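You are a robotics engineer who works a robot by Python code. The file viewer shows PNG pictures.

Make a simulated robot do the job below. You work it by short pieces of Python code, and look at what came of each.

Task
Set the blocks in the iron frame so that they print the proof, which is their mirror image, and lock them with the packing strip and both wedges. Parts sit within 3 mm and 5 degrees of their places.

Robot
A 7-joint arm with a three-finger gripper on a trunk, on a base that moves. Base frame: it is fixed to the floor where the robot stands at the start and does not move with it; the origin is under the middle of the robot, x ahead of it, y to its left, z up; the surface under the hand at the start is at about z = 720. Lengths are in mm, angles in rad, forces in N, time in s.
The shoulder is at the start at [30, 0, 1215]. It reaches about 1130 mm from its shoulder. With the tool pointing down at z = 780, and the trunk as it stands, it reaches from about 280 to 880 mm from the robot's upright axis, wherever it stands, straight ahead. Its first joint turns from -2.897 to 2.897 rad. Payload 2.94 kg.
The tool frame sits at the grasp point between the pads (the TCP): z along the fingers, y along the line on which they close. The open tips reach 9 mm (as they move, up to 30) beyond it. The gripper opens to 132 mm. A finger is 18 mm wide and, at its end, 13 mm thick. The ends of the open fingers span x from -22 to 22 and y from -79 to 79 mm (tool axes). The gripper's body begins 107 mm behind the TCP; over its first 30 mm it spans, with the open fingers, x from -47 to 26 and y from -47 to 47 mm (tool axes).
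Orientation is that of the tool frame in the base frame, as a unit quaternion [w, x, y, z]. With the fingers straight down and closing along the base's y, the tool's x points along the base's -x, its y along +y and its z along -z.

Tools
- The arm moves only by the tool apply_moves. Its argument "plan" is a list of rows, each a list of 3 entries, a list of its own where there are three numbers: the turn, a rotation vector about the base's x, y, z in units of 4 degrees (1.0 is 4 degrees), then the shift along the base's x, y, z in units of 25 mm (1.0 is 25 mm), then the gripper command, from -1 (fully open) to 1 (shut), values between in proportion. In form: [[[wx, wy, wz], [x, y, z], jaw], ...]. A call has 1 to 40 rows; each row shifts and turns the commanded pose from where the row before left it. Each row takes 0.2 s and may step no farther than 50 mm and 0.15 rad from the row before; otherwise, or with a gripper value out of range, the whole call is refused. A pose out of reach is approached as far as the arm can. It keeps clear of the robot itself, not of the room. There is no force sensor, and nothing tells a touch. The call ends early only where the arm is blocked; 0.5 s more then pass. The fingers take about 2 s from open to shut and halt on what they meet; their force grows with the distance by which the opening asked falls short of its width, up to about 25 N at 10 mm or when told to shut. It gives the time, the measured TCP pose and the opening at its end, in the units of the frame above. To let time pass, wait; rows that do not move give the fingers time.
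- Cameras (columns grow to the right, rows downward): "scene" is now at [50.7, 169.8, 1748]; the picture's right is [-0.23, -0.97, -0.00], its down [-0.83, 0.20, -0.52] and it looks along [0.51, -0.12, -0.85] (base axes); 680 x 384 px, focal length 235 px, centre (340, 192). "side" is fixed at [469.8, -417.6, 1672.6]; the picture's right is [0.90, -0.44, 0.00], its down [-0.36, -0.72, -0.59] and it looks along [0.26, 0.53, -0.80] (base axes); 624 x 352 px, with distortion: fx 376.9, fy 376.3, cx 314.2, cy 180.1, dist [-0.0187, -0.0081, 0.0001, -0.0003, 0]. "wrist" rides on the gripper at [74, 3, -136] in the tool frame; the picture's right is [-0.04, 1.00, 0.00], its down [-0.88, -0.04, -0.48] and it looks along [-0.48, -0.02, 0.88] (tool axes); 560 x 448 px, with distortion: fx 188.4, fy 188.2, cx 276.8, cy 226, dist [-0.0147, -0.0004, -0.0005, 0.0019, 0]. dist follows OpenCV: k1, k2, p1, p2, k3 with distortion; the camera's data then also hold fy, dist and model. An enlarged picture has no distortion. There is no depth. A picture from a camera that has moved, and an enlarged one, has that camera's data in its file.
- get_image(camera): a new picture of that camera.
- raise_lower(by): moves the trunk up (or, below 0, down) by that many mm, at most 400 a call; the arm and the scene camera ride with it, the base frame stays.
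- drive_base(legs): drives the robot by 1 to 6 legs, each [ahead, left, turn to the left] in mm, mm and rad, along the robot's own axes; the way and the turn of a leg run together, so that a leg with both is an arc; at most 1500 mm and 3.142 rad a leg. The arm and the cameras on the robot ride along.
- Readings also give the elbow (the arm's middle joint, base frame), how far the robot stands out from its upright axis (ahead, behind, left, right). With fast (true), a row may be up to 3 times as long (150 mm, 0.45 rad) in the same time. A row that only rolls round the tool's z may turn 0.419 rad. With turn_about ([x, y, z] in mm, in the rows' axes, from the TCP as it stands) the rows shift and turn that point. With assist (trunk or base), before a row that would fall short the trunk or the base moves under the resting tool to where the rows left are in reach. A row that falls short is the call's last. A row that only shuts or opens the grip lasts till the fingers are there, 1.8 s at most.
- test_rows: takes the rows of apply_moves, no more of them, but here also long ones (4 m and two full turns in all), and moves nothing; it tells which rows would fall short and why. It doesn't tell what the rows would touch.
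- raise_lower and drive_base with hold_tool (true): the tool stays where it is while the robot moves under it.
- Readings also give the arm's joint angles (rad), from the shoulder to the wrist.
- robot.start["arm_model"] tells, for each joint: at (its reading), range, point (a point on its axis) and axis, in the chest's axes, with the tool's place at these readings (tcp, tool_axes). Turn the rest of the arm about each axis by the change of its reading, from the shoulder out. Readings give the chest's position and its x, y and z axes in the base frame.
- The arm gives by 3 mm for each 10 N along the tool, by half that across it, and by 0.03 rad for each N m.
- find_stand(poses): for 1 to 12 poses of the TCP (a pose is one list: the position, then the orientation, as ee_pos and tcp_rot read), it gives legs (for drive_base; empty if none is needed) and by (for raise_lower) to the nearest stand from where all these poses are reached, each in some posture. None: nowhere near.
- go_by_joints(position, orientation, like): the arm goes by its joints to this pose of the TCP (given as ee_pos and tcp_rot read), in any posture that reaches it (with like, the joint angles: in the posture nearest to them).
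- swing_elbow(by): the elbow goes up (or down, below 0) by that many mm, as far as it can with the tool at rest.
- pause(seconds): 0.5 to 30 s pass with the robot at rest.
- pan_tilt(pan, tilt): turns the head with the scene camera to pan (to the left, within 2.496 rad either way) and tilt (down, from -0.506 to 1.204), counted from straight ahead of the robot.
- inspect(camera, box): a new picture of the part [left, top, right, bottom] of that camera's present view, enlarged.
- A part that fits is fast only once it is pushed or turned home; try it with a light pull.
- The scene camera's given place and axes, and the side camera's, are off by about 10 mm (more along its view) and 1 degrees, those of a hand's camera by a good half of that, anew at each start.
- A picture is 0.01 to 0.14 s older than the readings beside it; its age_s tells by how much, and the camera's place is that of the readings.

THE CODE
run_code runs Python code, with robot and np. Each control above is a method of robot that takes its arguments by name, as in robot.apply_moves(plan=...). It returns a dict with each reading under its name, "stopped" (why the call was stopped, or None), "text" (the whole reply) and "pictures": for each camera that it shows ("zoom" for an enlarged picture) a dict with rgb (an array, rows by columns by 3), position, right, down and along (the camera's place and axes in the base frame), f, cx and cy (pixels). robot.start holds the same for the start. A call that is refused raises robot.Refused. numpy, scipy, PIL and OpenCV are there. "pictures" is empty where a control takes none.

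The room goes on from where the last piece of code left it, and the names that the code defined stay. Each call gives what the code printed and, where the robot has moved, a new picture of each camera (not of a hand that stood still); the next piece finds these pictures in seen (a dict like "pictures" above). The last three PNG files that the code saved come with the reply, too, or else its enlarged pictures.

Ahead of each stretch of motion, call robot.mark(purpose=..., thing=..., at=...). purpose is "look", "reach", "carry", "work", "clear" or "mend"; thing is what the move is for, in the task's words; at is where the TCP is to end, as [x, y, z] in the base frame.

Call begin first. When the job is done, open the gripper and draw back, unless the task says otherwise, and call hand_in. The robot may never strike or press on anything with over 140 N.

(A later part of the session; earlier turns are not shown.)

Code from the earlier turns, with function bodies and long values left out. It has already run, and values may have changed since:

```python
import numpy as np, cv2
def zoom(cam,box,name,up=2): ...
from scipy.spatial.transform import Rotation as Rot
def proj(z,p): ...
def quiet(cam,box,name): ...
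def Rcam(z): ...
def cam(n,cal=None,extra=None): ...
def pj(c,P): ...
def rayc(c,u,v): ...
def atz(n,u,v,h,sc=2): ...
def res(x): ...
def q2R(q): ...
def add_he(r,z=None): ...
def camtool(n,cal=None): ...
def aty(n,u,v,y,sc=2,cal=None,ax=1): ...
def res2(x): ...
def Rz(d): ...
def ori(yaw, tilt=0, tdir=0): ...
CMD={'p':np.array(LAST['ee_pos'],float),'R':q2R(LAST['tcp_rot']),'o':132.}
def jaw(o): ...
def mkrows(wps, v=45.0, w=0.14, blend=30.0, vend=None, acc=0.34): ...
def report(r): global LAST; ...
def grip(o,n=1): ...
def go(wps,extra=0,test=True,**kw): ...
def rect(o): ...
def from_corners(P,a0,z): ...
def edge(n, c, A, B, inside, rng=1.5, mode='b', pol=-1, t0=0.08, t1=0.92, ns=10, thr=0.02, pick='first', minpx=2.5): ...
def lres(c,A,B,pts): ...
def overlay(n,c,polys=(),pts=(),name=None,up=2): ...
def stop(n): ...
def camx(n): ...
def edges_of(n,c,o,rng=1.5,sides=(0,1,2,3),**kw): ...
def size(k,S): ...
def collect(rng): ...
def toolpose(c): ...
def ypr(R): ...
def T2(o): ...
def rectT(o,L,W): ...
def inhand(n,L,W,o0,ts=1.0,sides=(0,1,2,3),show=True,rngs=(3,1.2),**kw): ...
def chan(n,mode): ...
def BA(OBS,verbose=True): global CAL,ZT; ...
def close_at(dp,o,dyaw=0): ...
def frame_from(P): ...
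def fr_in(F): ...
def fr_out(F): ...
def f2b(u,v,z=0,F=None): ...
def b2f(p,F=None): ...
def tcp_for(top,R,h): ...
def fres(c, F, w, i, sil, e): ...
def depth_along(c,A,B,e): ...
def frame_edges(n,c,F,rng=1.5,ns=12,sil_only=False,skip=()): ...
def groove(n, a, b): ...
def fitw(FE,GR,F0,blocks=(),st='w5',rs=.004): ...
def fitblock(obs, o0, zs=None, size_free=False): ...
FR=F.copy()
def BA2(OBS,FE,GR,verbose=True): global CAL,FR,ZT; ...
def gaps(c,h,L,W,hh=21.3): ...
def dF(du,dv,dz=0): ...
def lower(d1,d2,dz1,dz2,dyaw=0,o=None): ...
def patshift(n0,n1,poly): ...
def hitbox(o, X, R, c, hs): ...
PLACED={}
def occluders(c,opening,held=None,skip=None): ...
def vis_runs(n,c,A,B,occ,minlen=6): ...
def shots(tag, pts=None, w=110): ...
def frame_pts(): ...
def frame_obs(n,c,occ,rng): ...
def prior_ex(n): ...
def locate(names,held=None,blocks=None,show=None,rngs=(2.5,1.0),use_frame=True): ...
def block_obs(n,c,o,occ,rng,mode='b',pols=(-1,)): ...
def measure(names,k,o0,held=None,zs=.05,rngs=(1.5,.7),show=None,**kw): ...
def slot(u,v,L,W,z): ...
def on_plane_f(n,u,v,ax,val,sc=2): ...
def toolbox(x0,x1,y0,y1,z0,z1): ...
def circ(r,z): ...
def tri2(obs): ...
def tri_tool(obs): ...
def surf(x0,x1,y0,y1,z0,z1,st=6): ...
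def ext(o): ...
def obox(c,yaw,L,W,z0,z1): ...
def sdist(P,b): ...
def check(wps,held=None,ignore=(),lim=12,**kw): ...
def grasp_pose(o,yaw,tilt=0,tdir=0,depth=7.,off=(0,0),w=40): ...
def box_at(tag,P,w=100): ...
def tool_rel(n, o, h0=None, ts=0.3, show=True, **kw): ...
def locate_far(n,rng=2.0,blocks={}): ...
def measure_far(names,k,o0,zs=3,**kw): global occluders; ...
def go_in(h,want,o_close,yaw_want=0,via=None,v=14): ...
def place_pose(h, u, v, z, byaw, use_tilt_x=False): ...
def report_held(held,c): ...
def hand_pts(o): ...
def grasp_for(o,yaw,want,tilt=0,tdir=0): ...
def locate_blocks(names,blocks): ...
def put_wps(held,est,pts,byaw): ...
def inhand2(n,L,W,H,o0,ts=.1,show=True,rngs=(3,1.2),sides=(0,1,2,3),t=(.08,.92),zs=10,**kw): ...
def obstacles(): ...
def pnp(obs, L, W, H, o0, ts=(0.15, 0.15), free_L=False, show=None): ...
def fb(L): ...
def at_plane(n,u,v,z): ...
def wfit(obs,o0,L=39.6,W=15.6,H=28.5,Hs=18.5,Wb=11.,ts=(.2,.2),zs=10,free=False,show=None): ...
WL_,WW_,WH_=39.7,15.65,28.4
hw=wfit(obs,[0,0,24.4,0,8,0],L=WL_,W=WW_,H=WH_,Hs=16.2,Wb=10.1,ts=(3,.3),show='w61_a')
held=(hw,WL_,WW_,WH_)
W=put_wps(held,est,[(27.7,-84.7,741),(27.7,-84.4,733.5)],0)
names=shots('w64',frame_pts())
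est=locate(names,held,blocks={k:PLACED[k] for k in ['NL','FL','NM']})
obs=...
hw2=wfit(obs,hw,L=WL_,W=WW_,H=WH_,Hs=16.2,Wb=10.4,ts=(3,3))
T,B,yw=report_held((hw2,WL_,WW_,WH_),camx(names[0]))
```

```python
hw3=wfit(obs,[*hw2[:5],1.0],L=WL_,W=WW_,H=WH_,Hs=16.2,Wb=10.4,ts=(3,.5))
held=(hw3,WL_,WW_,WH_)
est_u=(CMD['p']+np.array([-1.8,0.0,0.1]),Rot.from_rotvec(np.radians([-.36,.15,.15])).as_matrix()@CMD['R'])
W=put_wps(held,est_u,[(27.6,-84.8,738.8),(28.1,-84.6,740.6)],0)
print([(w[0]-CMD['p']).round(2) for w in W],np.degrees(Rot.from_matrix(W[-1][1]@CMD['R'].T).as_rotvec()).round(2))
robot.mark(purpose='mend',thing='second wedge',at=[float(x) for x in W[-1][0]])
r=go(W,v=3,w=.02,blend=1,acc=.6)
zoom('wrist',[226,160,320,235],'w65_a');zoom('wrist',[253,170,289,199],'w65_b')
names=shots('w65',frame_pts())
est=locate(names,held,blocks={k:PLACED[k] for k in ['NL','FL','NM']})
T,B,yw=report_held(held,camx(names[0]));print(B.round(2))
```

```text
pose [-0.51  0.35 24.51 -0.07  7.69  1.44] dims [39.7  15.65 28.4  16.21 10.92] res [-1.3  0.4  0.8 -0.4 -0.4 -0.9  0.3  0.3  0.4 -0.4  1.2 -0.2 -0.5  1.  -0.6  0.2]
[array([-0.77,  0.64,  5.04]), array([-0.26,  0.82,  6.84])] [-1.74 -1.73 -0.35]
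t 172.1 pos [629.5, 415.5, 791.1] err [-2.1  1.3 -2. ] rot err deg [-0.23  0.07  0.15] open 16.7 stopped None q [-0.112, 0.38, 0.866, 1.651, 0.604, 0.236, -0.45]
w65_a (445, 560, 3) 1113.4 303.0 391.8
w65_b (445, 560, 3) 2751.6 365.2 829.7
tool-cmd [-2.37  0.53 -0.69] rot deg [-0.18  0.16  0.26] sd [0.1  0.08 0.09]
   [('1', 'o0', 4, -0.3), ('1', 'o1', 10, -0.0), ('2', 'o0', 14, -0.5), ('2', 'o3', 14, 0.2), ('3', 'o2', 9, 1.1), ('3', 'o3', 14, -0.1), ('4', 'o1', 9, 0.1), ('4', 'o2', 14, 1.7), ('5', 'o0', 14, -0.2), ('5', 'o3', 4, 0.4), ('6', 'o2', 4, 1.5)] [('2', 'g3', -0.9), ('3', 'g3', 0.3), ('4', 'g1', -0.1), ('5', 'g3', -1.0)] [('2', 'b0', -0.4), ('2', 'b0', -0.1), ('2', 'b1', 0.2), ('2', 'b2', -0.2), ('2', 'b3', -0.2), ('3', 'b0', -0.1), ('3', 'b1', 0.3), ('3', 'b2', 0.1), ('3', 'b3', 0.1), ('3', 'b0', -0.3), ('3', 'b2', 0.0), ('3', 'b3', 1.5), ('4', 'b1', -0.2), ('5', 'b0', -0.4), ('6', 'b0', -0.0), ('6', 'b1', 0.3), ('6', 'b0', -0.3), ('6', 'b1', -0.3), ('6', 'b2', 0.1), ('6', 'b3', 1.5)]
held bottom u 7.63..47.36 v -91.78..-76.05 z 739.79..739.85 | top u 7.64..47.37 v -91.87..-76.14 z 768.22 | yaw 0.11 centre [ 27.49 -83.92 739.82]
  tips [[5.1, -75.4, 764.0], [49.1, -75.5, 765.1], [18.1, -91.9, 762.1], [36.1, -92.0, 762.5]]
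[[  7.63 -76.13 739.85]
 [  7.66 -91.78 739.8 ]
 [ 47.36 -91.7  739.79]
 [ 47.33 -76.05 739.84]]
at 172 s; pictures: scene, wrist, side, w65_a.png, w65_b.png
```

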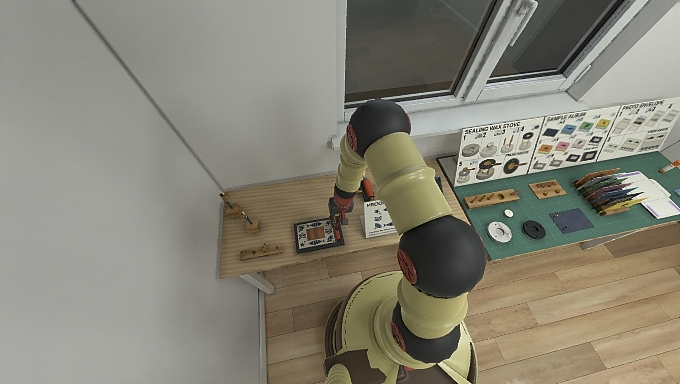

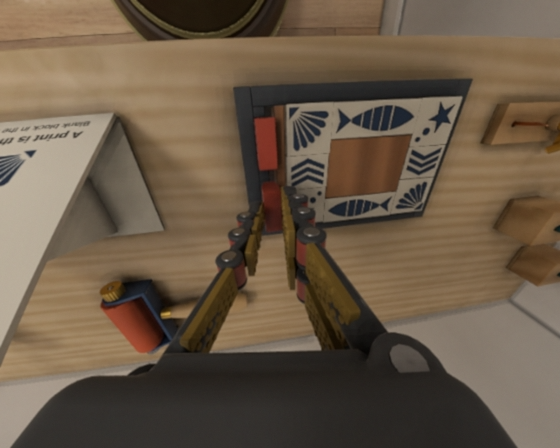

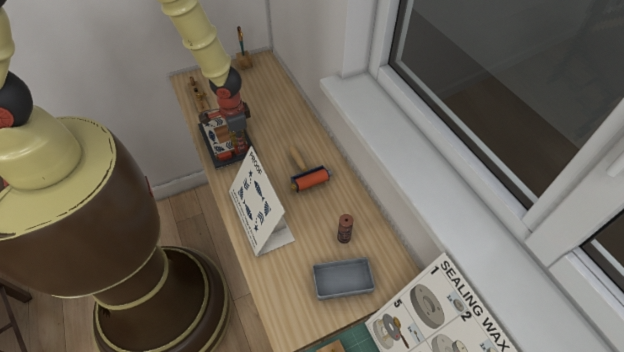

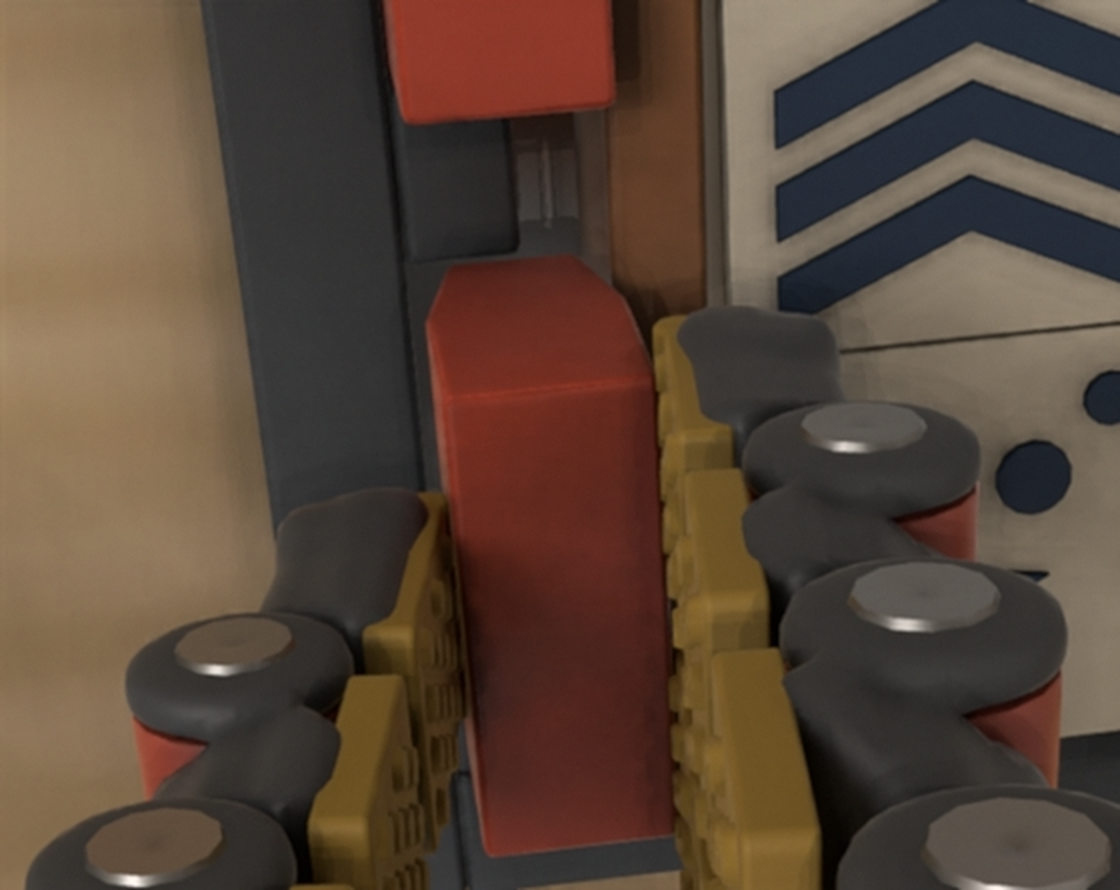

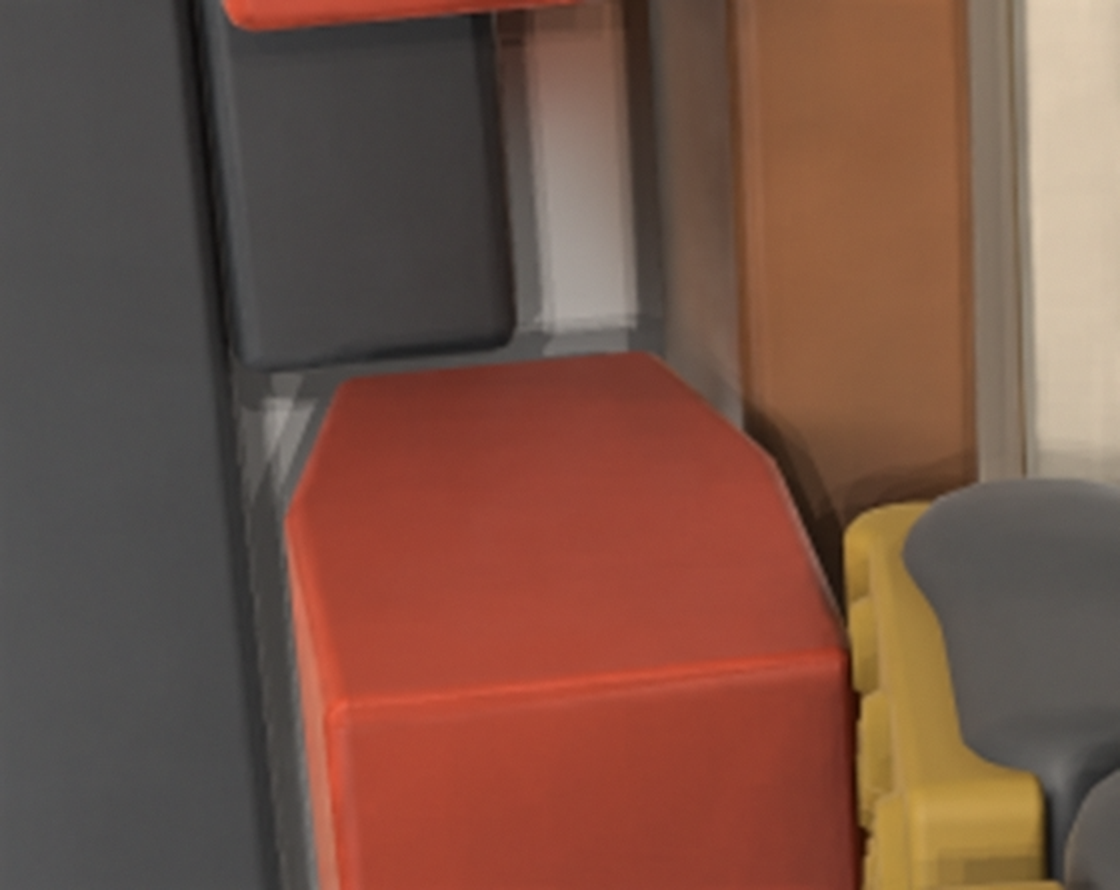

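```python
obs=[('w65_a',444,397,(1,-1,0)),('w65_a',655,377,(1,1,0)),('w65_a',487,858,(-1,-1,0)),('w65_a',676,834,(-1,1,0)),('w65_a',427,321,(1,-1,1)),('w65_a',626,299,(1,1,1)),('w65_a',449,267,(1,-1,2)),('w65_a',577,255,(1,1,2))]
hw4=wfit(obs,hw3,L=WL_,W=WW_,H=WH_,Hs=16.2,Wb=10.6,ts=(3,3))
held=(hw4,WL_,WW_,WH_)
T,B,yw=report_held(held,camx(names[0]));print(B.round(2))
u0=B[:,0].mean()
W=put_wps(held,est,[(u0+0.9,-84.4,B[:,2].mean()-.2),(u0+0.9,-84.4,736.3)],0)
print(u0,[(w[0]-CMD['p']).round(2) for w in W],np.degrees(Rot.from_matrix(W[-1][1]@CMD['R'].T).as_rotvec()).round(2))
```

```text
pose [-0.52  0.38 23.97 -0.05  7.36  2.95] dims [39.7  15.65 28.4  16.46 10.69] res [-1.6  0.6  1.4 -0.4 -0.2 -1.   0.6  0.3  0.5 -1.  -0.1  1.  -0.3  0.3 -0.3  0.2]
held bottom u 6.86..46.63 v -91.72..-75.87 z 739.77..740.96 | top u 7.61..47.38 v -91.97..-76.12 z 768.75 | yaw 0.30 centre [ 26.75 -83.79 740.36]
  tips [[5.1, -75.4, 764.0], [49.1, -75.5, 765.1], [18.1, -91.9, 762.1], [36.1, -92.0, 762.5]]
[[  6.86 -76.07 740.96]
 [  6.94 -91.72 740.82]
 [ 46.63 -91.52 739.77]
 [ 46.55 -75.87 739.91]]
26.74535214027539 [array([-0.5 , -0.12, -0.2 ]), array([-0.5 , -0.12, -4.06])] [-0.55 -1.5  -0.3 ]
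at 172 s; pictures: none, as the robot has not moved
```

```python
Rf=Rz(FR[2])
p0=CMD['p'].copy()
W=[(p0+Rf@[1.0,-0.5,-0.3],CMD['R'],CMD['o']),(p0+Rf@[1.0,-0.5,-4.8],CMD['R'],CMD['o'])]
robot.mark(purpose='carry',thing='second wedge',at=[float(x) for x in W[-1][0]-[0,0,11]])
r=go(W,v=1.5,w=.02,blend=.3,acc=1)
zoom('wrist',[226,160,320,235],'w66_a');zoom('wrist',[253,170,289,199],'w66_b')
names=shots('w66',frame_pts())
est=locate(names,held,blocks={k:PLACED[k] for k in ['NL','FL','NM']})
T,B,yw=report_held(held,camx(names[0]));print(B.round(2))
```

```text
t 173.0 pos [631.6, 414.4, 791.7] err [-1.   0.7  3.4] rot err deg [-0.13 -0.39  0.12] open 16.7 stopped None q [-0.11, 0.38, 0.873, 1.642, 0.611, 0.232, -0.457]
w66_a (445, 560, 3) 1113.4 303.0 391.8
w66_b (445, 560, 3) 2751.6 365.2 829.7
tool-cmd [-1.42  0.44  3.47] rot deg [-0.18 -0.15  0.17] sd [0.12 0.08 0.09]
   [('1', 'o0', 4, -0.4), ('1', 'o1', 11, 0.1), ('2', 'o0', 14, -0.6), ('2', 'o3', 13, 0.3), ('3', 'o2', 10, 1.2), ('3', 'o3', 14, -0.1), ('4', 'o1', 9, 0.1), ('4', 'o2', 14, 1.9), ('5', 'o2', 4, 1.6)] [('2', 'g3', -0.9), ('3', 'g3', 0.3), ('4', 'g1', -0.2)] [('2', 'b0', -0.4), ('2', 'b0', -0.1), ('2', 'b1', 0.2), ('2', 'b2', -0.2), ('2', 'b3', -0.2), ('3', 'b0', -0.1), ('3', 'b1', 0.3), ('3', 'b2', 0.1), ('3', 'b3', 0.1), ('3', 'b0', -0.2), ('3', 'b2', 0.1), ('3', 'b3', 1.5), ('4', 'b1', -0.2), ('5', 'b0', -0.0), ('5', 'b1', 0.3), ('5', 'b0', -0.3), ('5', 'b1', -0.2), ('5', 'b2', 0.1), ('5', 'b3', 1.5)]
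held bottom u 9.11..48.86 v -92.26..-76.47 z 739.25..740.22 | top u 9.71..49.46 v -92.51..-76.72 z 768.13 | yaw 0.20 centre [ 28.99 -84.36 739.73]
  tips [[7.2, -75.9, 763.3], [51.2, -76.1, 764.6], [20.2, -92.5, 761.4], [38.2, -92.6, 761.9]]
[[  9.11 -76.61 740.22]
 [  9.17 -92.26 740.08]
 [ 48.86 -92.11 739.25]
 [ 48.81 -76.47 739.39]]
at 173 s; pictures: scene, wrist, side, w66_a.png, w66_b.png
```

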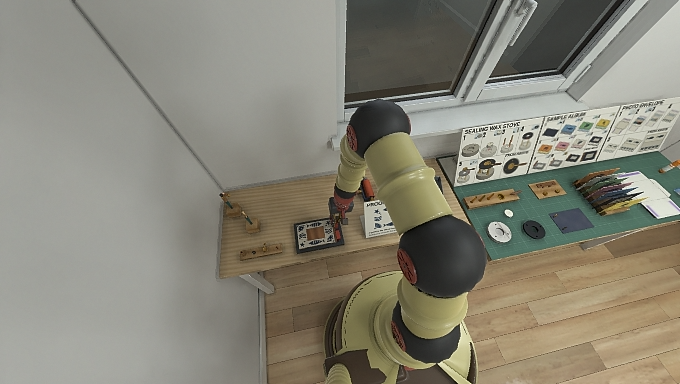

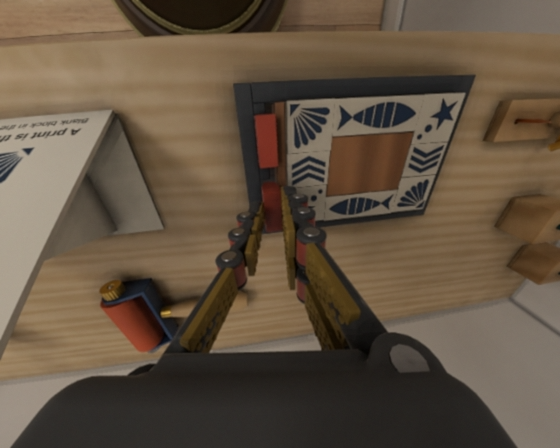

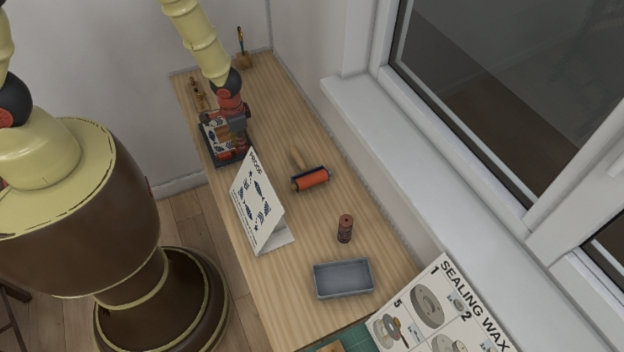

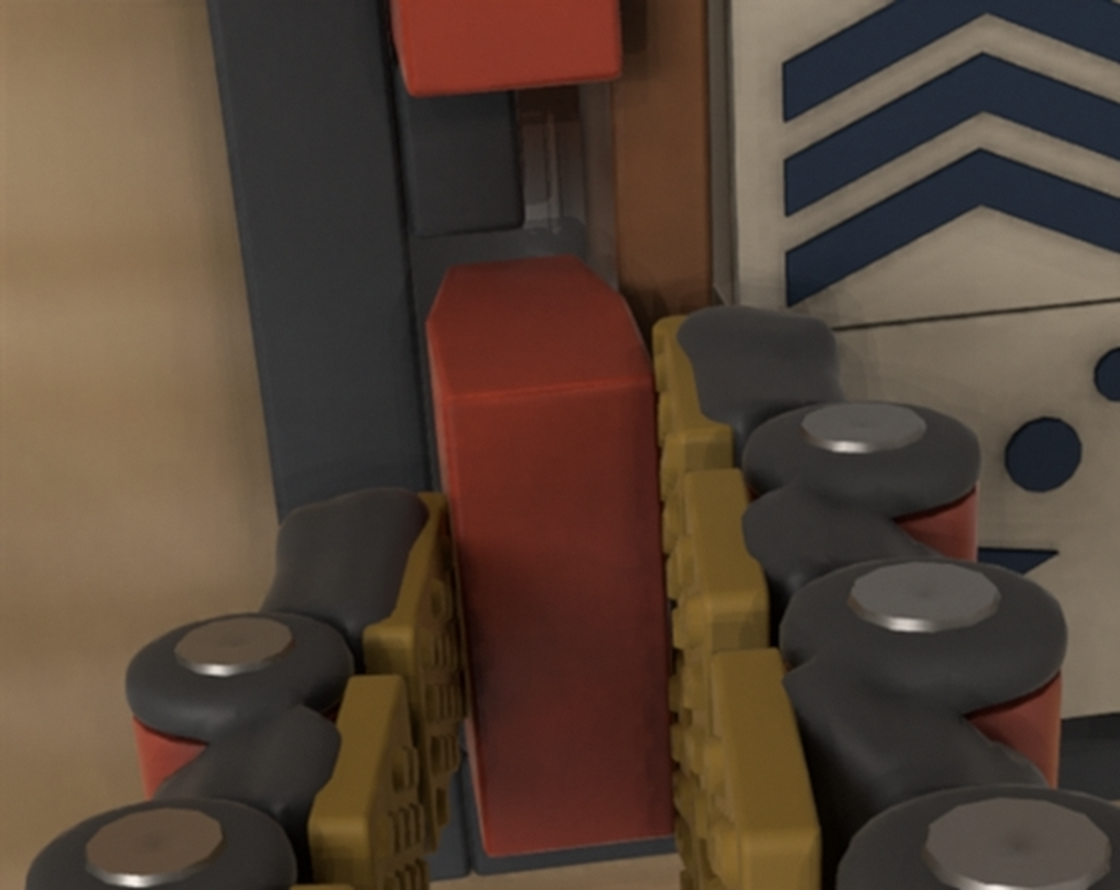

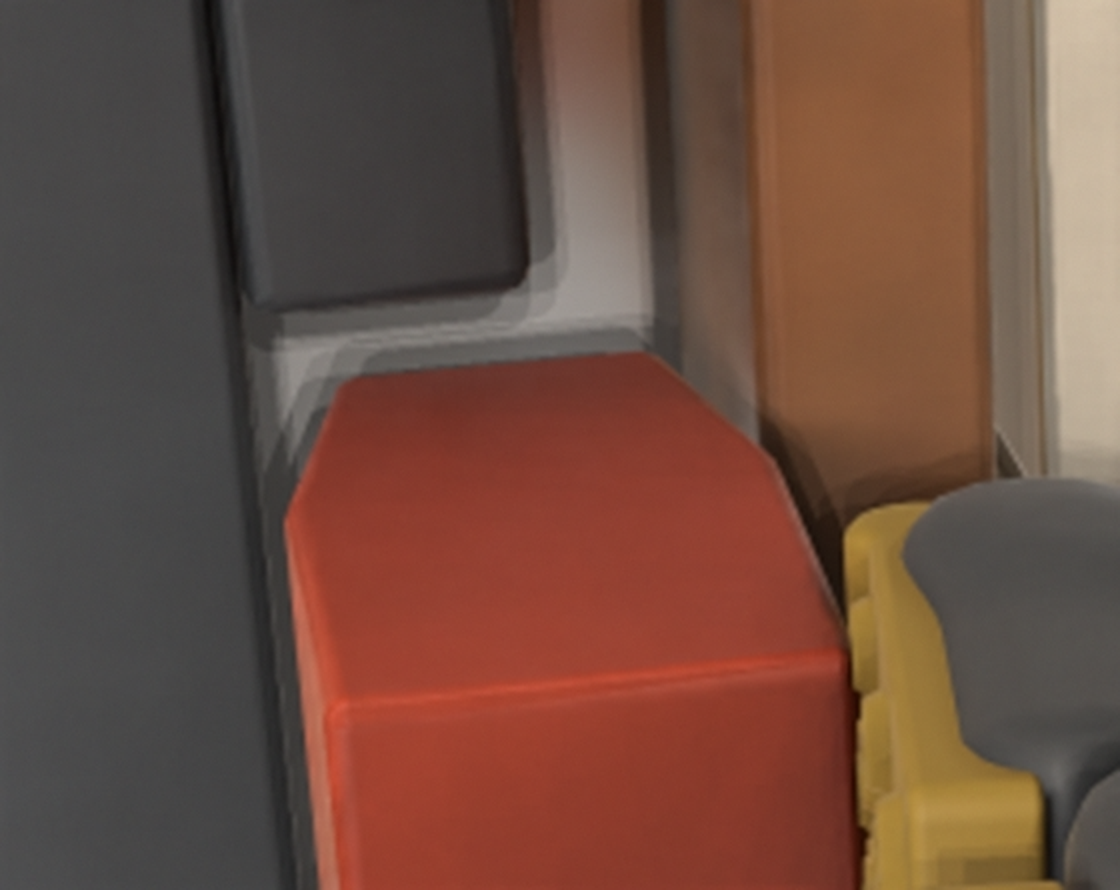

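```python
p0=CMD['p'].copy()
W=[(p0+Rf@[-0.3,0,1.7],CMD['R'],CMD['o']),(p0+Rf@[-0.9,0,1.7],CMD['R'],CMD['o'])]
robot.mark(purpose='mend',thing='second wedge',at=[float(x) for x in W[-1][0]])
r=go(W,v=.9,w=.02,blend=.1,acc=1)
zoom('wrist',[226,160,320,235],'w67_a');zoom('wrist',[253,170,289,199],'w67_b')
names=shots('w67',frame_pts())
est=locate(names,held,blocks={k:PLACED[k] for k in ['NL','FL','NM']})
T,B,yw=report_held(held,camx(names[0]));print(B.round(2))
```

```text
t 173.7 pos [631.8, 414.4, 791.8] err [0.1 0.7 1.8] rot err deg [-0.24 -0.04  0.14] open 16.7 stopped None q [-0.112, 0.384, 0.867, 1.644, 0.604, 0.232, -0.45]
w67_a (445, 560, 3) 1113.4 303.0 391.8
w67_b (445, 560, 3) 2751.6 365.2 829.7
tool-cmd [-0.47  0.46  1.75] rot deg [-0.21 -0.06  0.19] sd [0.12 0.08 0.09]
   [('1', 'o0', 4, -0.4), ('1', 'o1', 11, 0.0), ('2', 'o0', 14, -0.5), ('2', 'o3', 14, 0.3), ('3', 'o2', 14, 1.1), ('3', 'o3', 14, -0.1), ('4', 'o1', 9, 0.1), ('4', 'o2', 14, 2.0), ('5', 'o2', 4, 1.6)] [('2', 'g3', -0.9), ('3', 'g3', 0.3), ('4', 'g1', -0.1)] [('2', 'b0', -0.4), ('2', 'b0', -0.1), ('2', 'b1', 0.2), ('2', 'b2', -0.2), ('2', 'b3', -0.3), ('3', 'b0', -0.1), ('3', 'b1', 0.3), ('3', 'b2', 0.1), ('3', 'b3', 0.1), ('3', 'b0', -0.3), ('3', 'b2', 0.2), ('3', 'b3', 1.5), ('4', 'b1', -0.2), ('5', 'b0', -0.0), ('5', 'b1', 0.3), ('5', 'b0', -0.3), ('5', 'b1', -0.2), ('5', 'b2', 0.1), ('5', 'b3', 1.5)]
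held bottom u 9.08..48.83 v -92.25..-76.45 z 739.19..740.22 | top u 9.72..49.47 v -92.49..-76.69 z 768.10 | yaw 0.22 centre [ 28.95 -84.35 739.7 ]
  tips [[7.2, -75.9, 763.3], [51.2, -76.1, 764.5], [20.2, -92.5, 761.4], [38.2, -92.6, 761.9]]
[[  9.08 -76.6  740.22]
 [  9.14 -92.25 740.08]
 [ 48.83 -92.09 739.19]
 [ 48.77 -76.45 739.32]]
at 174 s; pictures: scene, wrist, side, w67_a.png, w67_b.png
```

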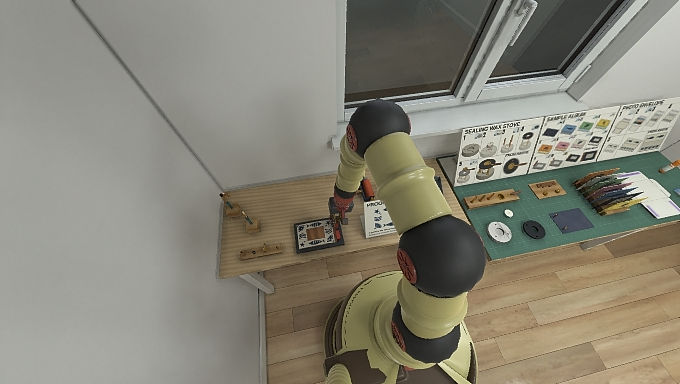

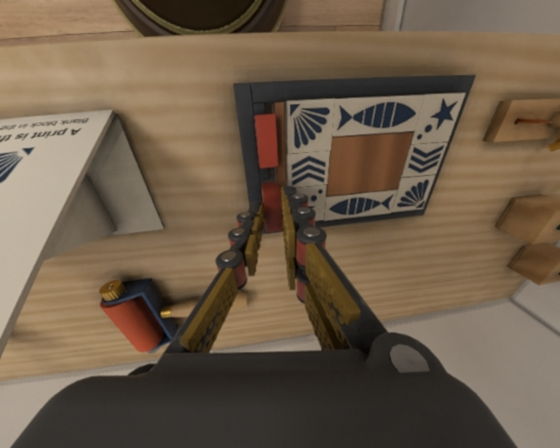

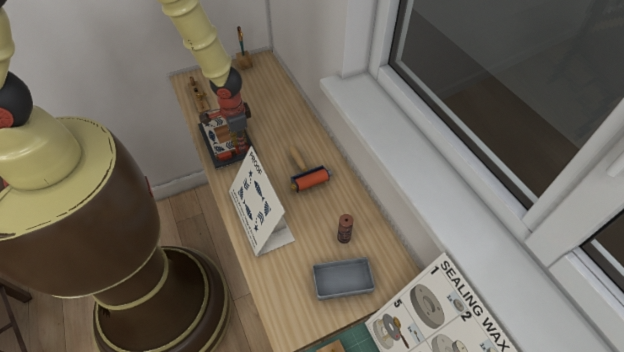

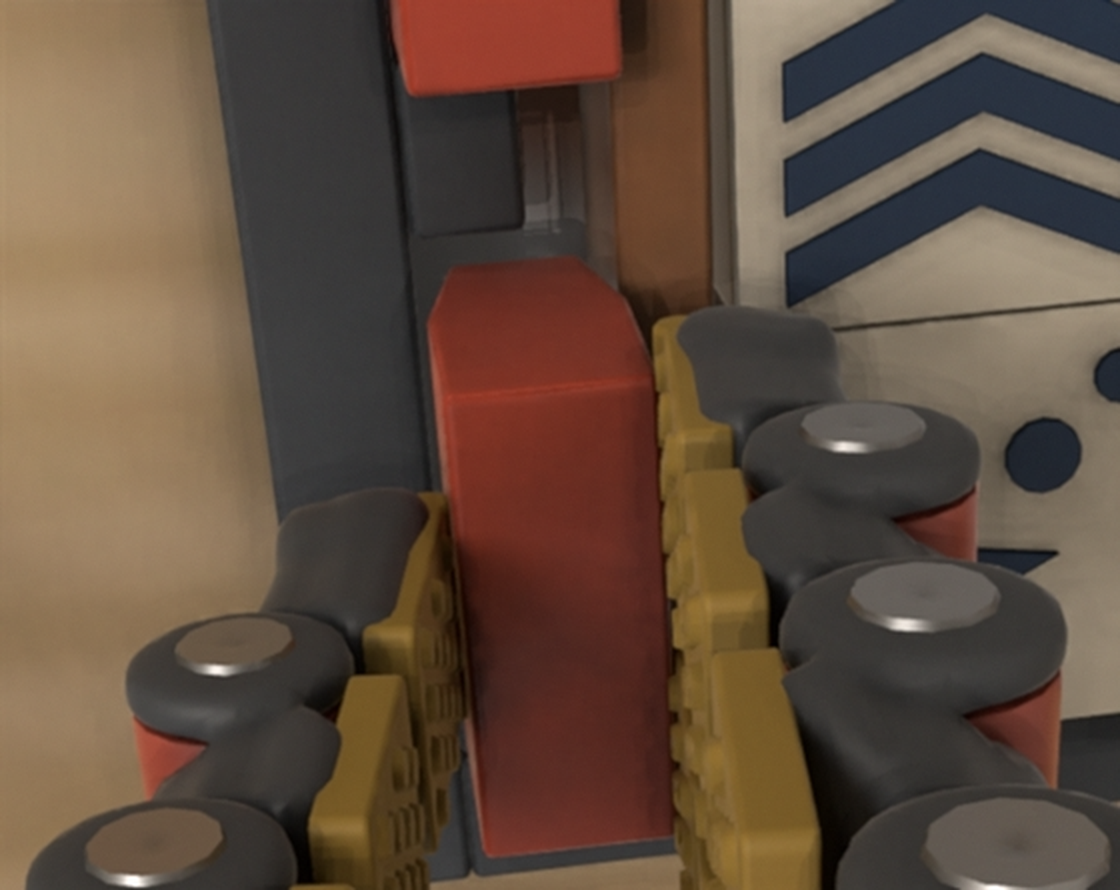

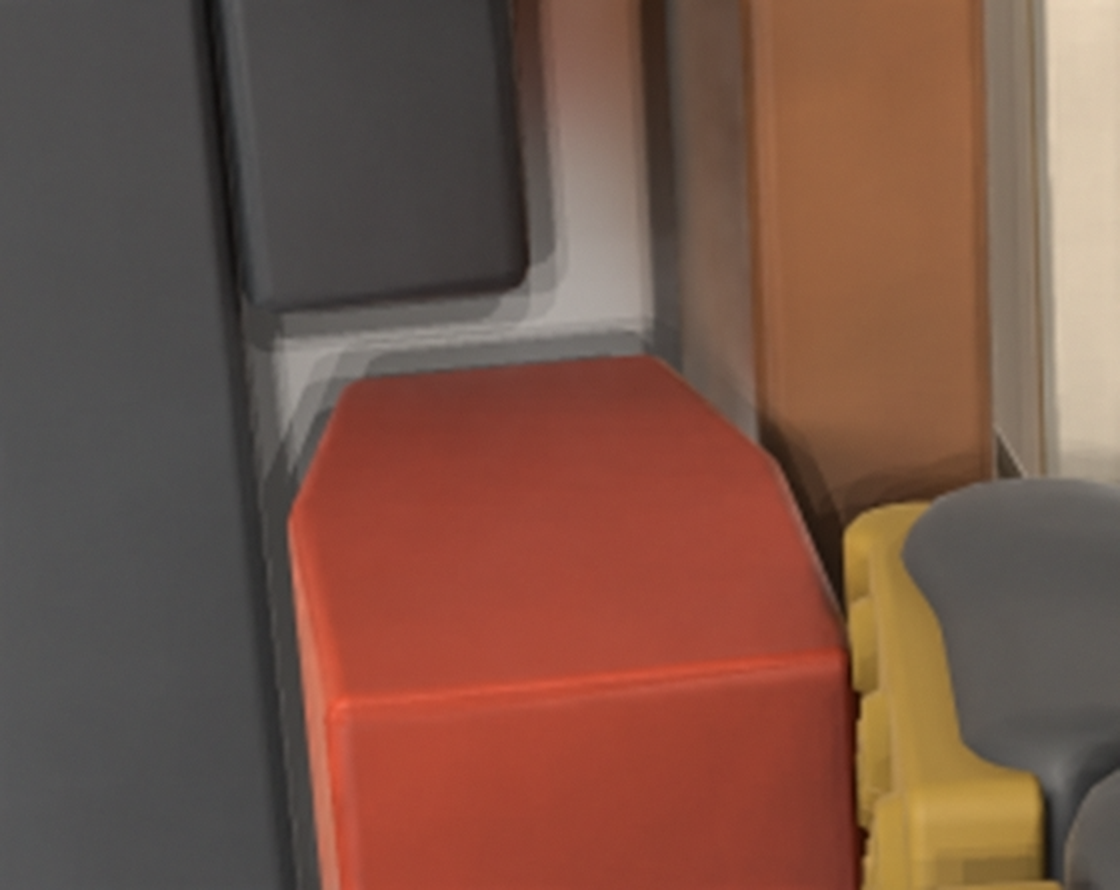

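```python
p0=CMD['p'].copy()
W=[(p0+Rf@[-0.15,0,1.1],CMD['R'],CMD['o'])]
robot.mark(purpose='mend',thing='second wedge',at=[float(x) for x in W[-1][0]])
r=go(W,v=.6,w=.02,blend=.1,acc=1)
zoom('wrist',[253,170,289,199],'w68_b')
names=shots('w68',frame_pts())
est=locate(names,held,blocks={k:PLACED[k] for k in ['NL','FL','NM']})
T,B,yw=report_held(held,camx(names[0]));print(B.round(2))
zoom('wrist',[226,160,320,235],'w68_a')
```

```text
t 174.6 pos [629.7, 413.5, 789.6] err [-1.8 -0.2 -1.5] rot err deg [-0.12  0.07  0.15] open 16.7 stopped None q [-0.108, 0.382, 0.869, 1.646, 0.604, 0.236, -0.454]
w68_b (445, 560, 3) 2751.6 365.2 829.7
tool-cmd [-1.87 -0.21 -0.04] rot deg [-0.18  0.2   0.23] sd [0.1  0.08 0.09]
   [('1', 'o0', 4, -0.3), ('1', 'o1', 10, -0.0), ('2', 'o0', 14, -0.5), ('2', 'o3', 14, 0.2), ('3', 'o2', 9, 1.2), ('3', 'o3', 14, -0.1), ('4', 'o1', 9, 0.1), ('4', 'o2', 14, 1.9), ('5', 'o0', 14, -0.2), ('5', 'o3', 4, 0.4), ('6', 'o2', 4, 1.5)] [('1', 'g1', -0.1), ('2', 'g3', -0.9), ('3', 'g3', 0.3), ('4', 'g1', -0.2), ('5', 'g3', -1.0)] [('2', 'b0', -0.4), ('2', 'b0', -0.1), ('2', 'b1', 0.2), ('2', 'b2', -0.2), ('2', 'b3', -0.2), ('3', 'b0', -0.0), ('3', 'b1', 0.3), ('3', 'b2', 0.1), ('3', 'b3', 0.2), ('3', 'b0', -0.2), ('3', 'b2', 0.0), ('3', 'b3', 1.5), ('4', 'b1', -0.2), ('5', 'b0', -0.4), ('6', 'b0', -0.1), ('6', 'b1', 0.3), ('6', 'b0', -0.3), ('6', 'b1', -0.2), ('6', 'b2', 0.1), ('6', 'b3', 1.5)]
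held bottom u 7.31..47.06 v -92.94..-77.11 z 738.41..739.63 | top u 8.08..47.83 v -93.20..-77.36 z 767.41 | yaw 0.26 centre [ 27.18 -85.03 739.02]
  tips [[5.6, -76.6, 762.7], [49.6, -76.7, 763.8], [18.6, -93.2, 760.7], [36.6, -93.2, 761.2]]
[[  7.31 -77.29 739.63]
 [  7.38 -92.94 739.48]
 [ 47.06 -92.76 738.41]
 [ 46.99 -77.11 738.55]]
w68_a (445, 560, 3) 1113.4 303.0 391.8
at 175 s; pictures: scene, wrist, side, w68_b.png, w68_a.png
```

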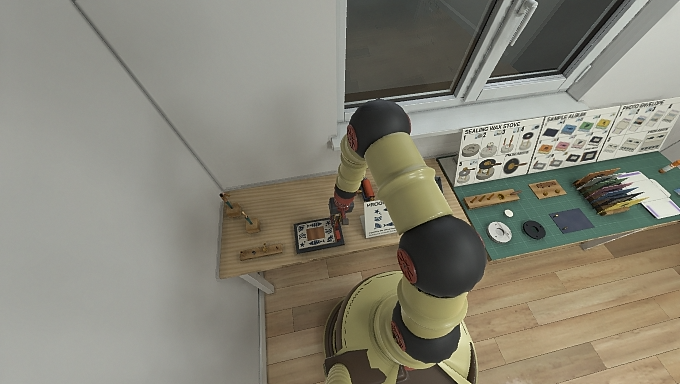

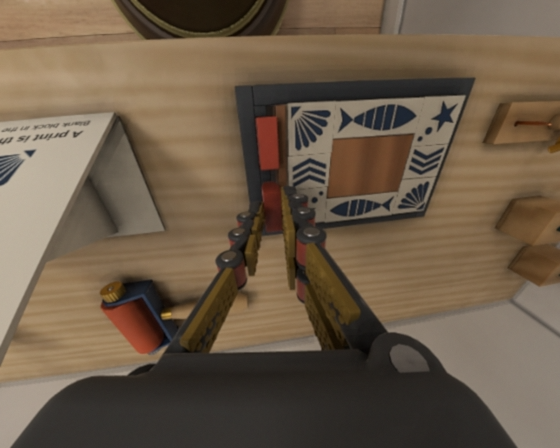

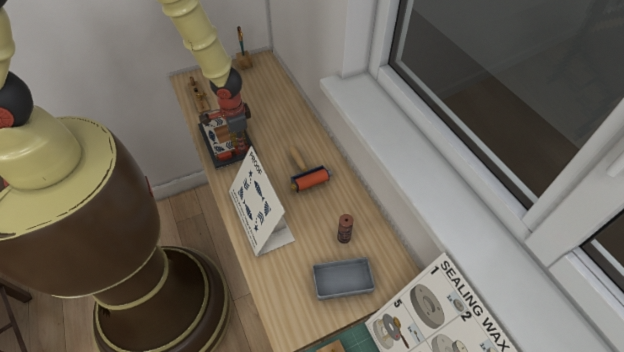

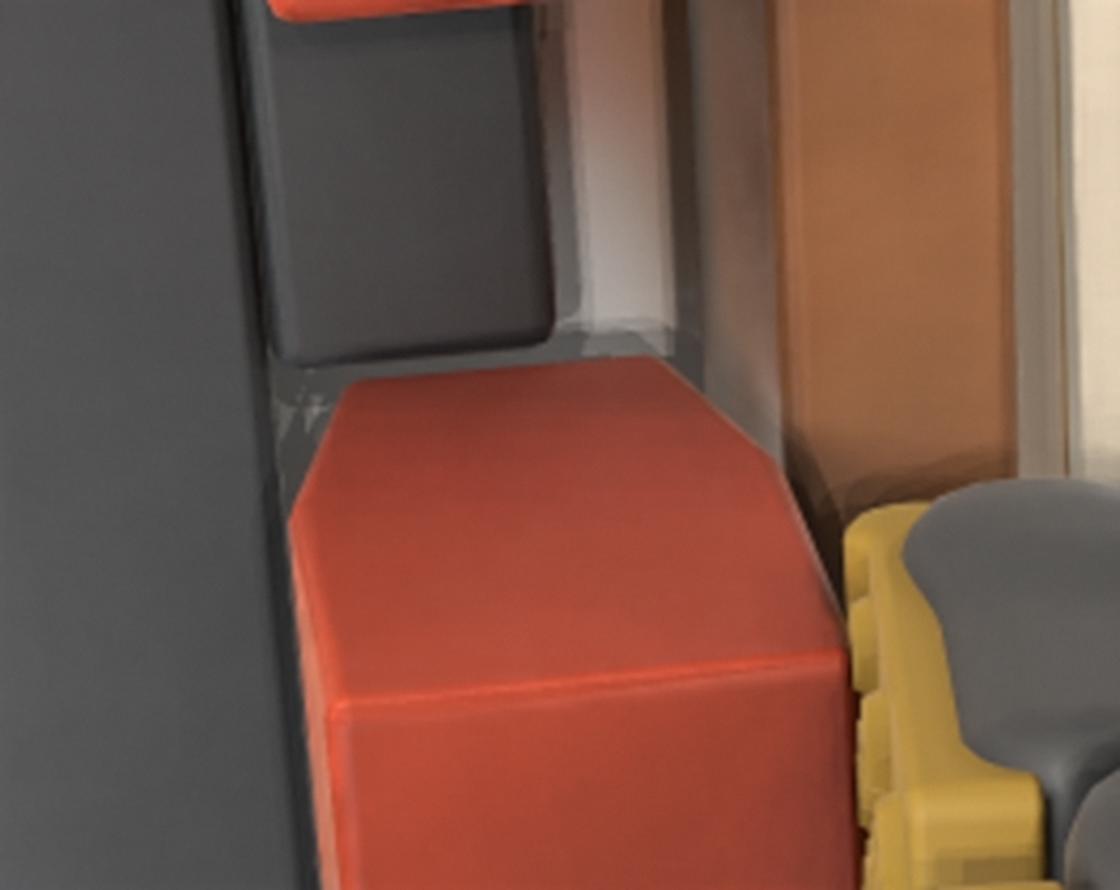

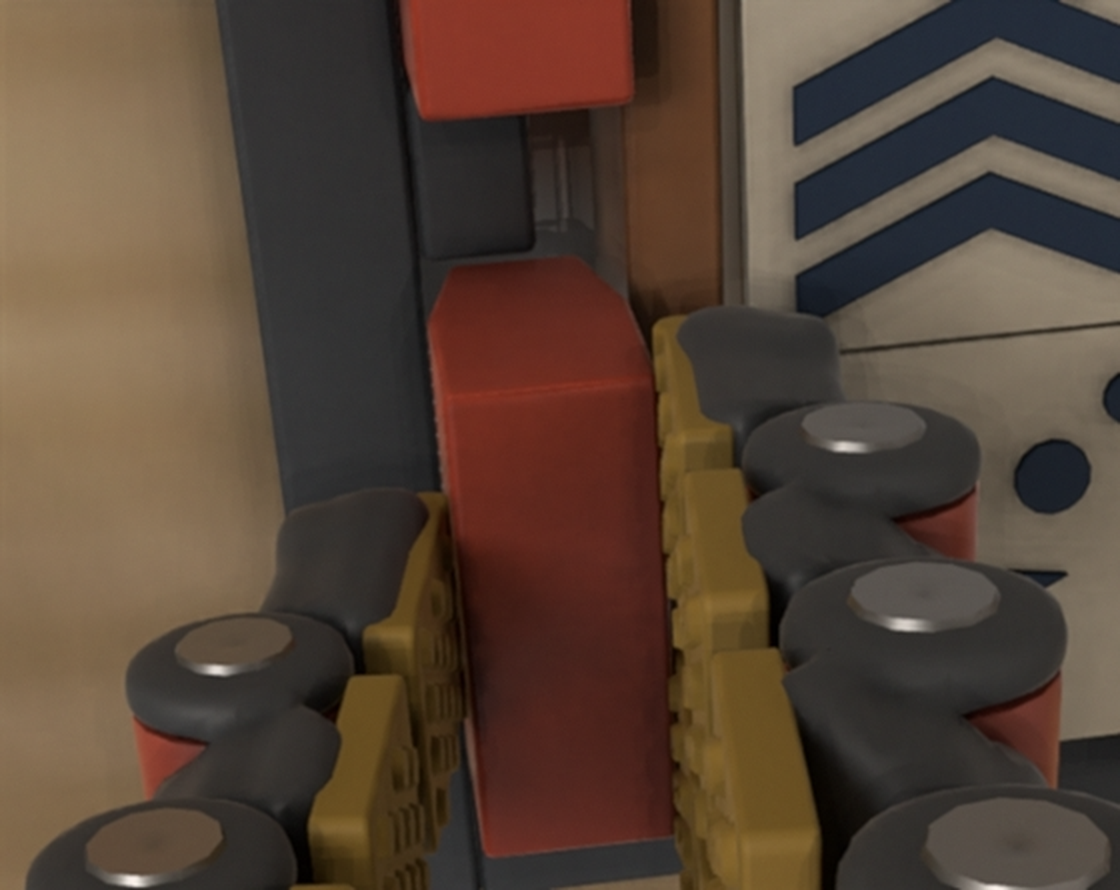

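```python
p0=CMD['p'].copy()
W=[(p0+Rf@[0.35,0.2,-1.0],CMD['R'],CMD['o']),(p0+Rf@[0.35,0.5,-6],CMD['R'],CMD['o'])]
robot.mark(purpose='carry',thing='second wedge',at=[float(x) for x in W[-1][0]-[0,0,8]])
r=go(W,v=2,w=.02,blend=.3,acc=.4)
zoom('wrist',[253,170,289,199],'w69_b')
names=shots('w69',frame_pts())
est=locate(names,held,blocks={k:PLACED[k] for k in ['NL','FL','NM']})
T,B,yw=report_held(held,camx(names[0]));print(B.round(2))
zoom('wrist',[226,160,320,235],'w69_a')
```

```text
t 175.7 pos [630.8, 414.9, 784.8] err [-1.1  0.7 -0.3] rot err deg [-0.12  0.07  0.15] open 16.7 stopped None q [-0.112, 0.391, 0.88, 1.632, 0.616, 0.232, -0.463]
w69_b (445, 560, 3) 2751.6 365.2 829.7
tool-cmd [-2.    0.28  0.77] rot deg [-0.16  0.18  0.18] sd [0.11 0.08 0.09]
   [('1', 'o0', 4, -0.5), ('1', 'o1', 10, 0.1), ('2', 'o0', 14, -0.5), ('2', 'o3', 12, 0.3), ('3', 'o2', 14, 1.2), ('3', 'o3', 14, -0.1), ('4', 'o1', 9, 0.1), ('4', 'o2', 14, 2.1)] [('2', 'g3', -0.9), ('3', 'g3', 0.2), ('4', 'g1', -0.1)] [('2', 'b0', -0.3), ('2', 'b0', -0.2), ('2', 'b1', 0.2), ('2', 'b2', -0.1), ('2', 'b3', -0.2), ('3', 'b0', -0.1), ('3', 'b1', 0.3), ('3', 'b2', 0.1), ('3', 'b3', 0.2), ('3', 'b0', -0.2), ('3', 'b2', 0.1), ('3', 'b3', 1.5), ('4', 'b1', -0.2), ('5', 'b0', -0.1), ('5', 'b1', 0.4), ('5', 'b0', -0.3), ('5', 'b1', -0.2), ('5', 'b2', 0.1), ('5', 'b3', 1.5)]
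held bottom u 7.55..47.29 v -91.91..-76.11 z 733.23..734.43 | top u 8.30..48.04 v -92.18..-76.38 z 762.22 | yaw 0.21 centre [ 27.42 -84.01 733.83]
  tips [[5.8, -75.6, 757.5], [49.8, -75.8, 758.6], [18.8, -92.2, 755.5], [36.8, -92.2, 756.0]]
[[  7.55 -76.26 734.43]
 [  7.6  -91.91 734.28]
 [ 47.29 -91.76 733.23]
 [ 47.23 -76.11 733.37]]
w69_a (445, 560, 3) 1113.4 303.0 391.8
at 176 s; pictures: scene, wrist, side, w69_b.png, w69_a.png
```

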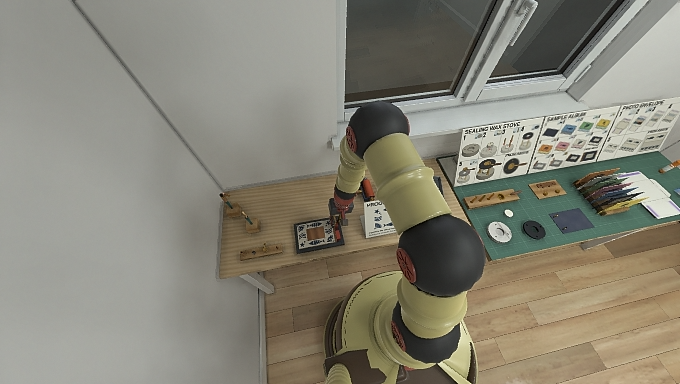

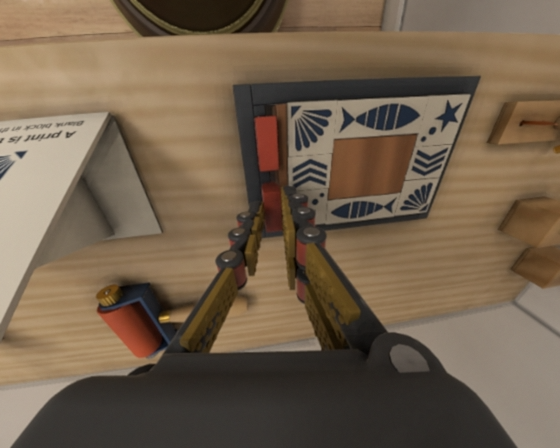

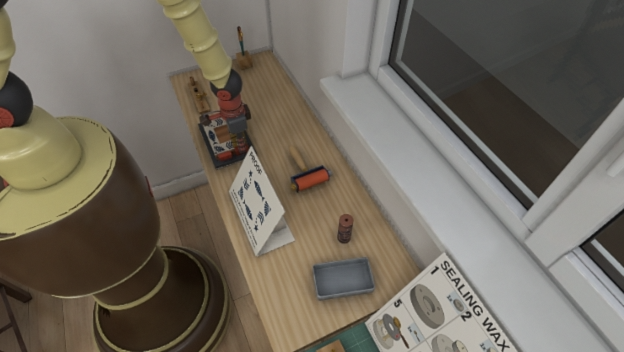

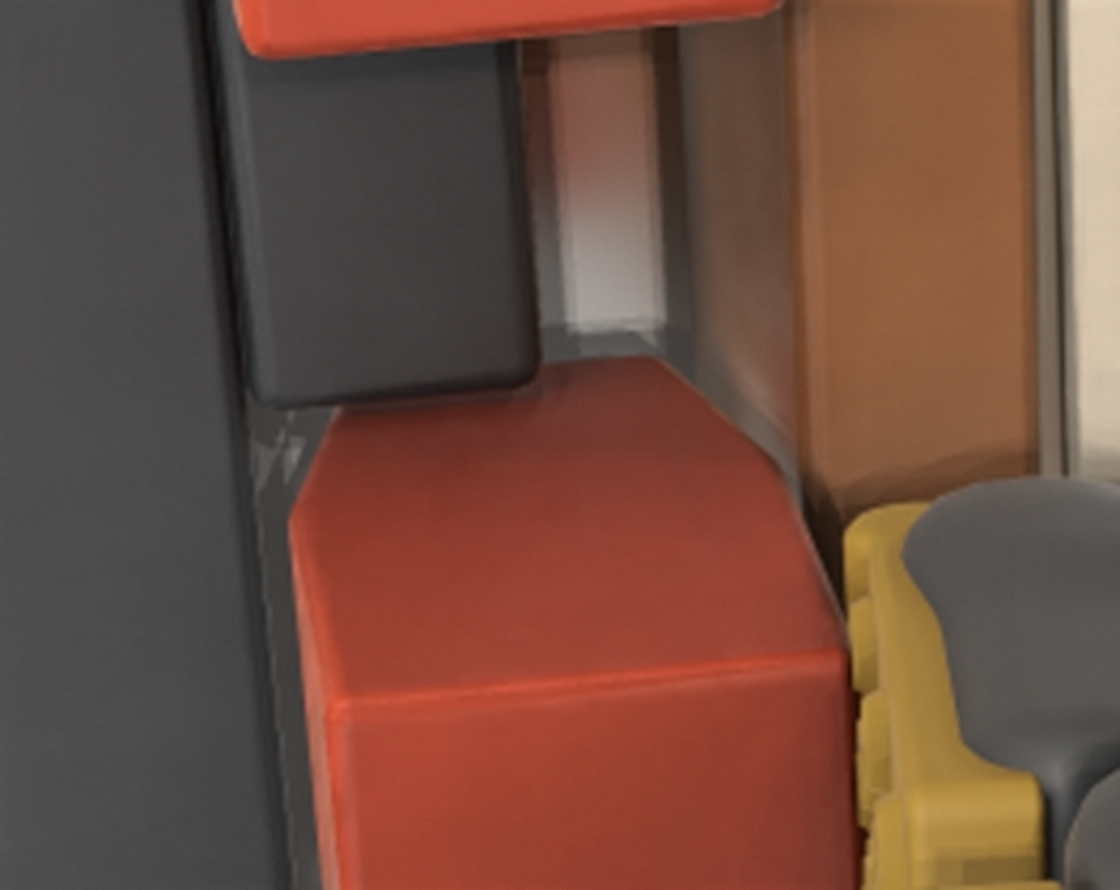

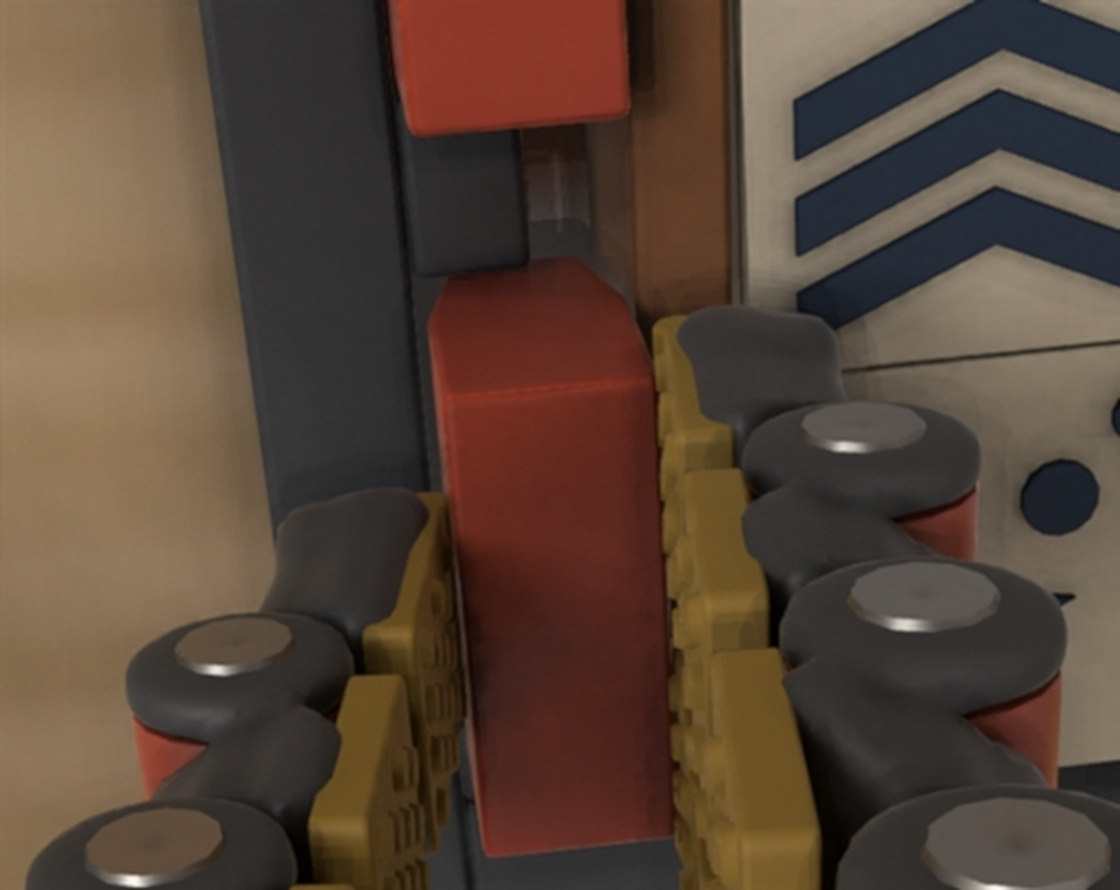

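```python
p0=CMD['p'].copy()
W=[(p0+Rf@[0.0,-0.2,-16.0],CMD['R'],CMD['o'])]
robot.mark(purpose='work',thing='second wedge',at=[float(x) for x in p0-[0,0,8.5]])
r=go(W,v=3,w=.02,acc=.5)
names=shots('w70',frame_pts())
est=locate(names,held,blocks={k:PLACED[k] for k in ['NL','FL','NM']},rngs=(4,2.5,1))
T,B,yw=report_held(held,camx(names[0]));print(B.round(2))
zoom('wrist',[226,160,320,235],'w70_a');zoom('wrist',[200,100,350,220],'w70_b')
```

```text
t 177.4 pos [630.3, 414.3, 777.6] err [-1.6  0.3  8.5] rot err deg [-0.12 -0.04  0.14] open 16.7 stopped None q [-0.11, 0.408, 0.895, 1.604, 0.627, 0.227, -0.476]
tool-cmd [-2.05  0.25  8.42] rot deg [-0.21 -0.06  0.32] sd [0.09 0.08 0.09]
   [('1', 'o0', 14, -0.4), ('1', 'o3', 14, 0.3), ('2', 'o0', 4, -0.3), ('2', 'o1', 9, 0.1), ('3', 'o2', 14, 1.2), ('3', 'o3', 14, -0.1), ('4', 'o1', 9, 0.1), ('4', 'o2', 14, 2.1), ('5', 'o1', 10, 0.0)] [('1', 'g3', -1.1), ('2', 'g1', -0.2), ('3', 'g3', -0.0), ('4', 'g1', -0.1), ('5', 'g1', -0.1)] [('1', 'b0', -0.2), ('1', 'b1', 0.2), ('1', 'b2', -0.2), ('1', 'b3', -0.2), ('3', 'b0', -0.1), ('3', 'b1', 0.2), ('3', 'b2', 0.1), ('3', 'b3', 0.2), ('3', 'b0', -0.2), ('3', 'b2', 0.1), ('3', 'b3', 1.6), ('6', 'b0', -0.0), ('6', 'b1', 0.3), ('6', 'b0', -0.3), ('6', 'b1', -0.2), ('6', 'b2', 0.1), ('6', 'b3', 1.5)]
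held bottom u 7.68..47.46 v -92.24..-76.34 z 724.97..726.00 | top u 8.32..48.10 v -92.48..-76.58 z 753.87 | yaw 0.36 centre [ 27.57 -84.29 725.48]
  tips [[5.8, -75.9, 749.1], [49.8, -76.0, 750.3], [18.9, -92.4, 747.2], [36.9, -92.5, 747.7]]
[[  7.68 -76.59 726.  ]
 [  7.77 -92.24 725.86]
 [ 47.46 -91.99 724.97]
 [ 47.37 -76.34 725.1 ]]
w70_a (445, 560, 3) 1113.4 303.0 391.8
w70_b (445, 560, 3) 691.3 287.9 467.4
at 177 s; pictures: scene, wrist, side, w70_a.png, w70_b.png
```

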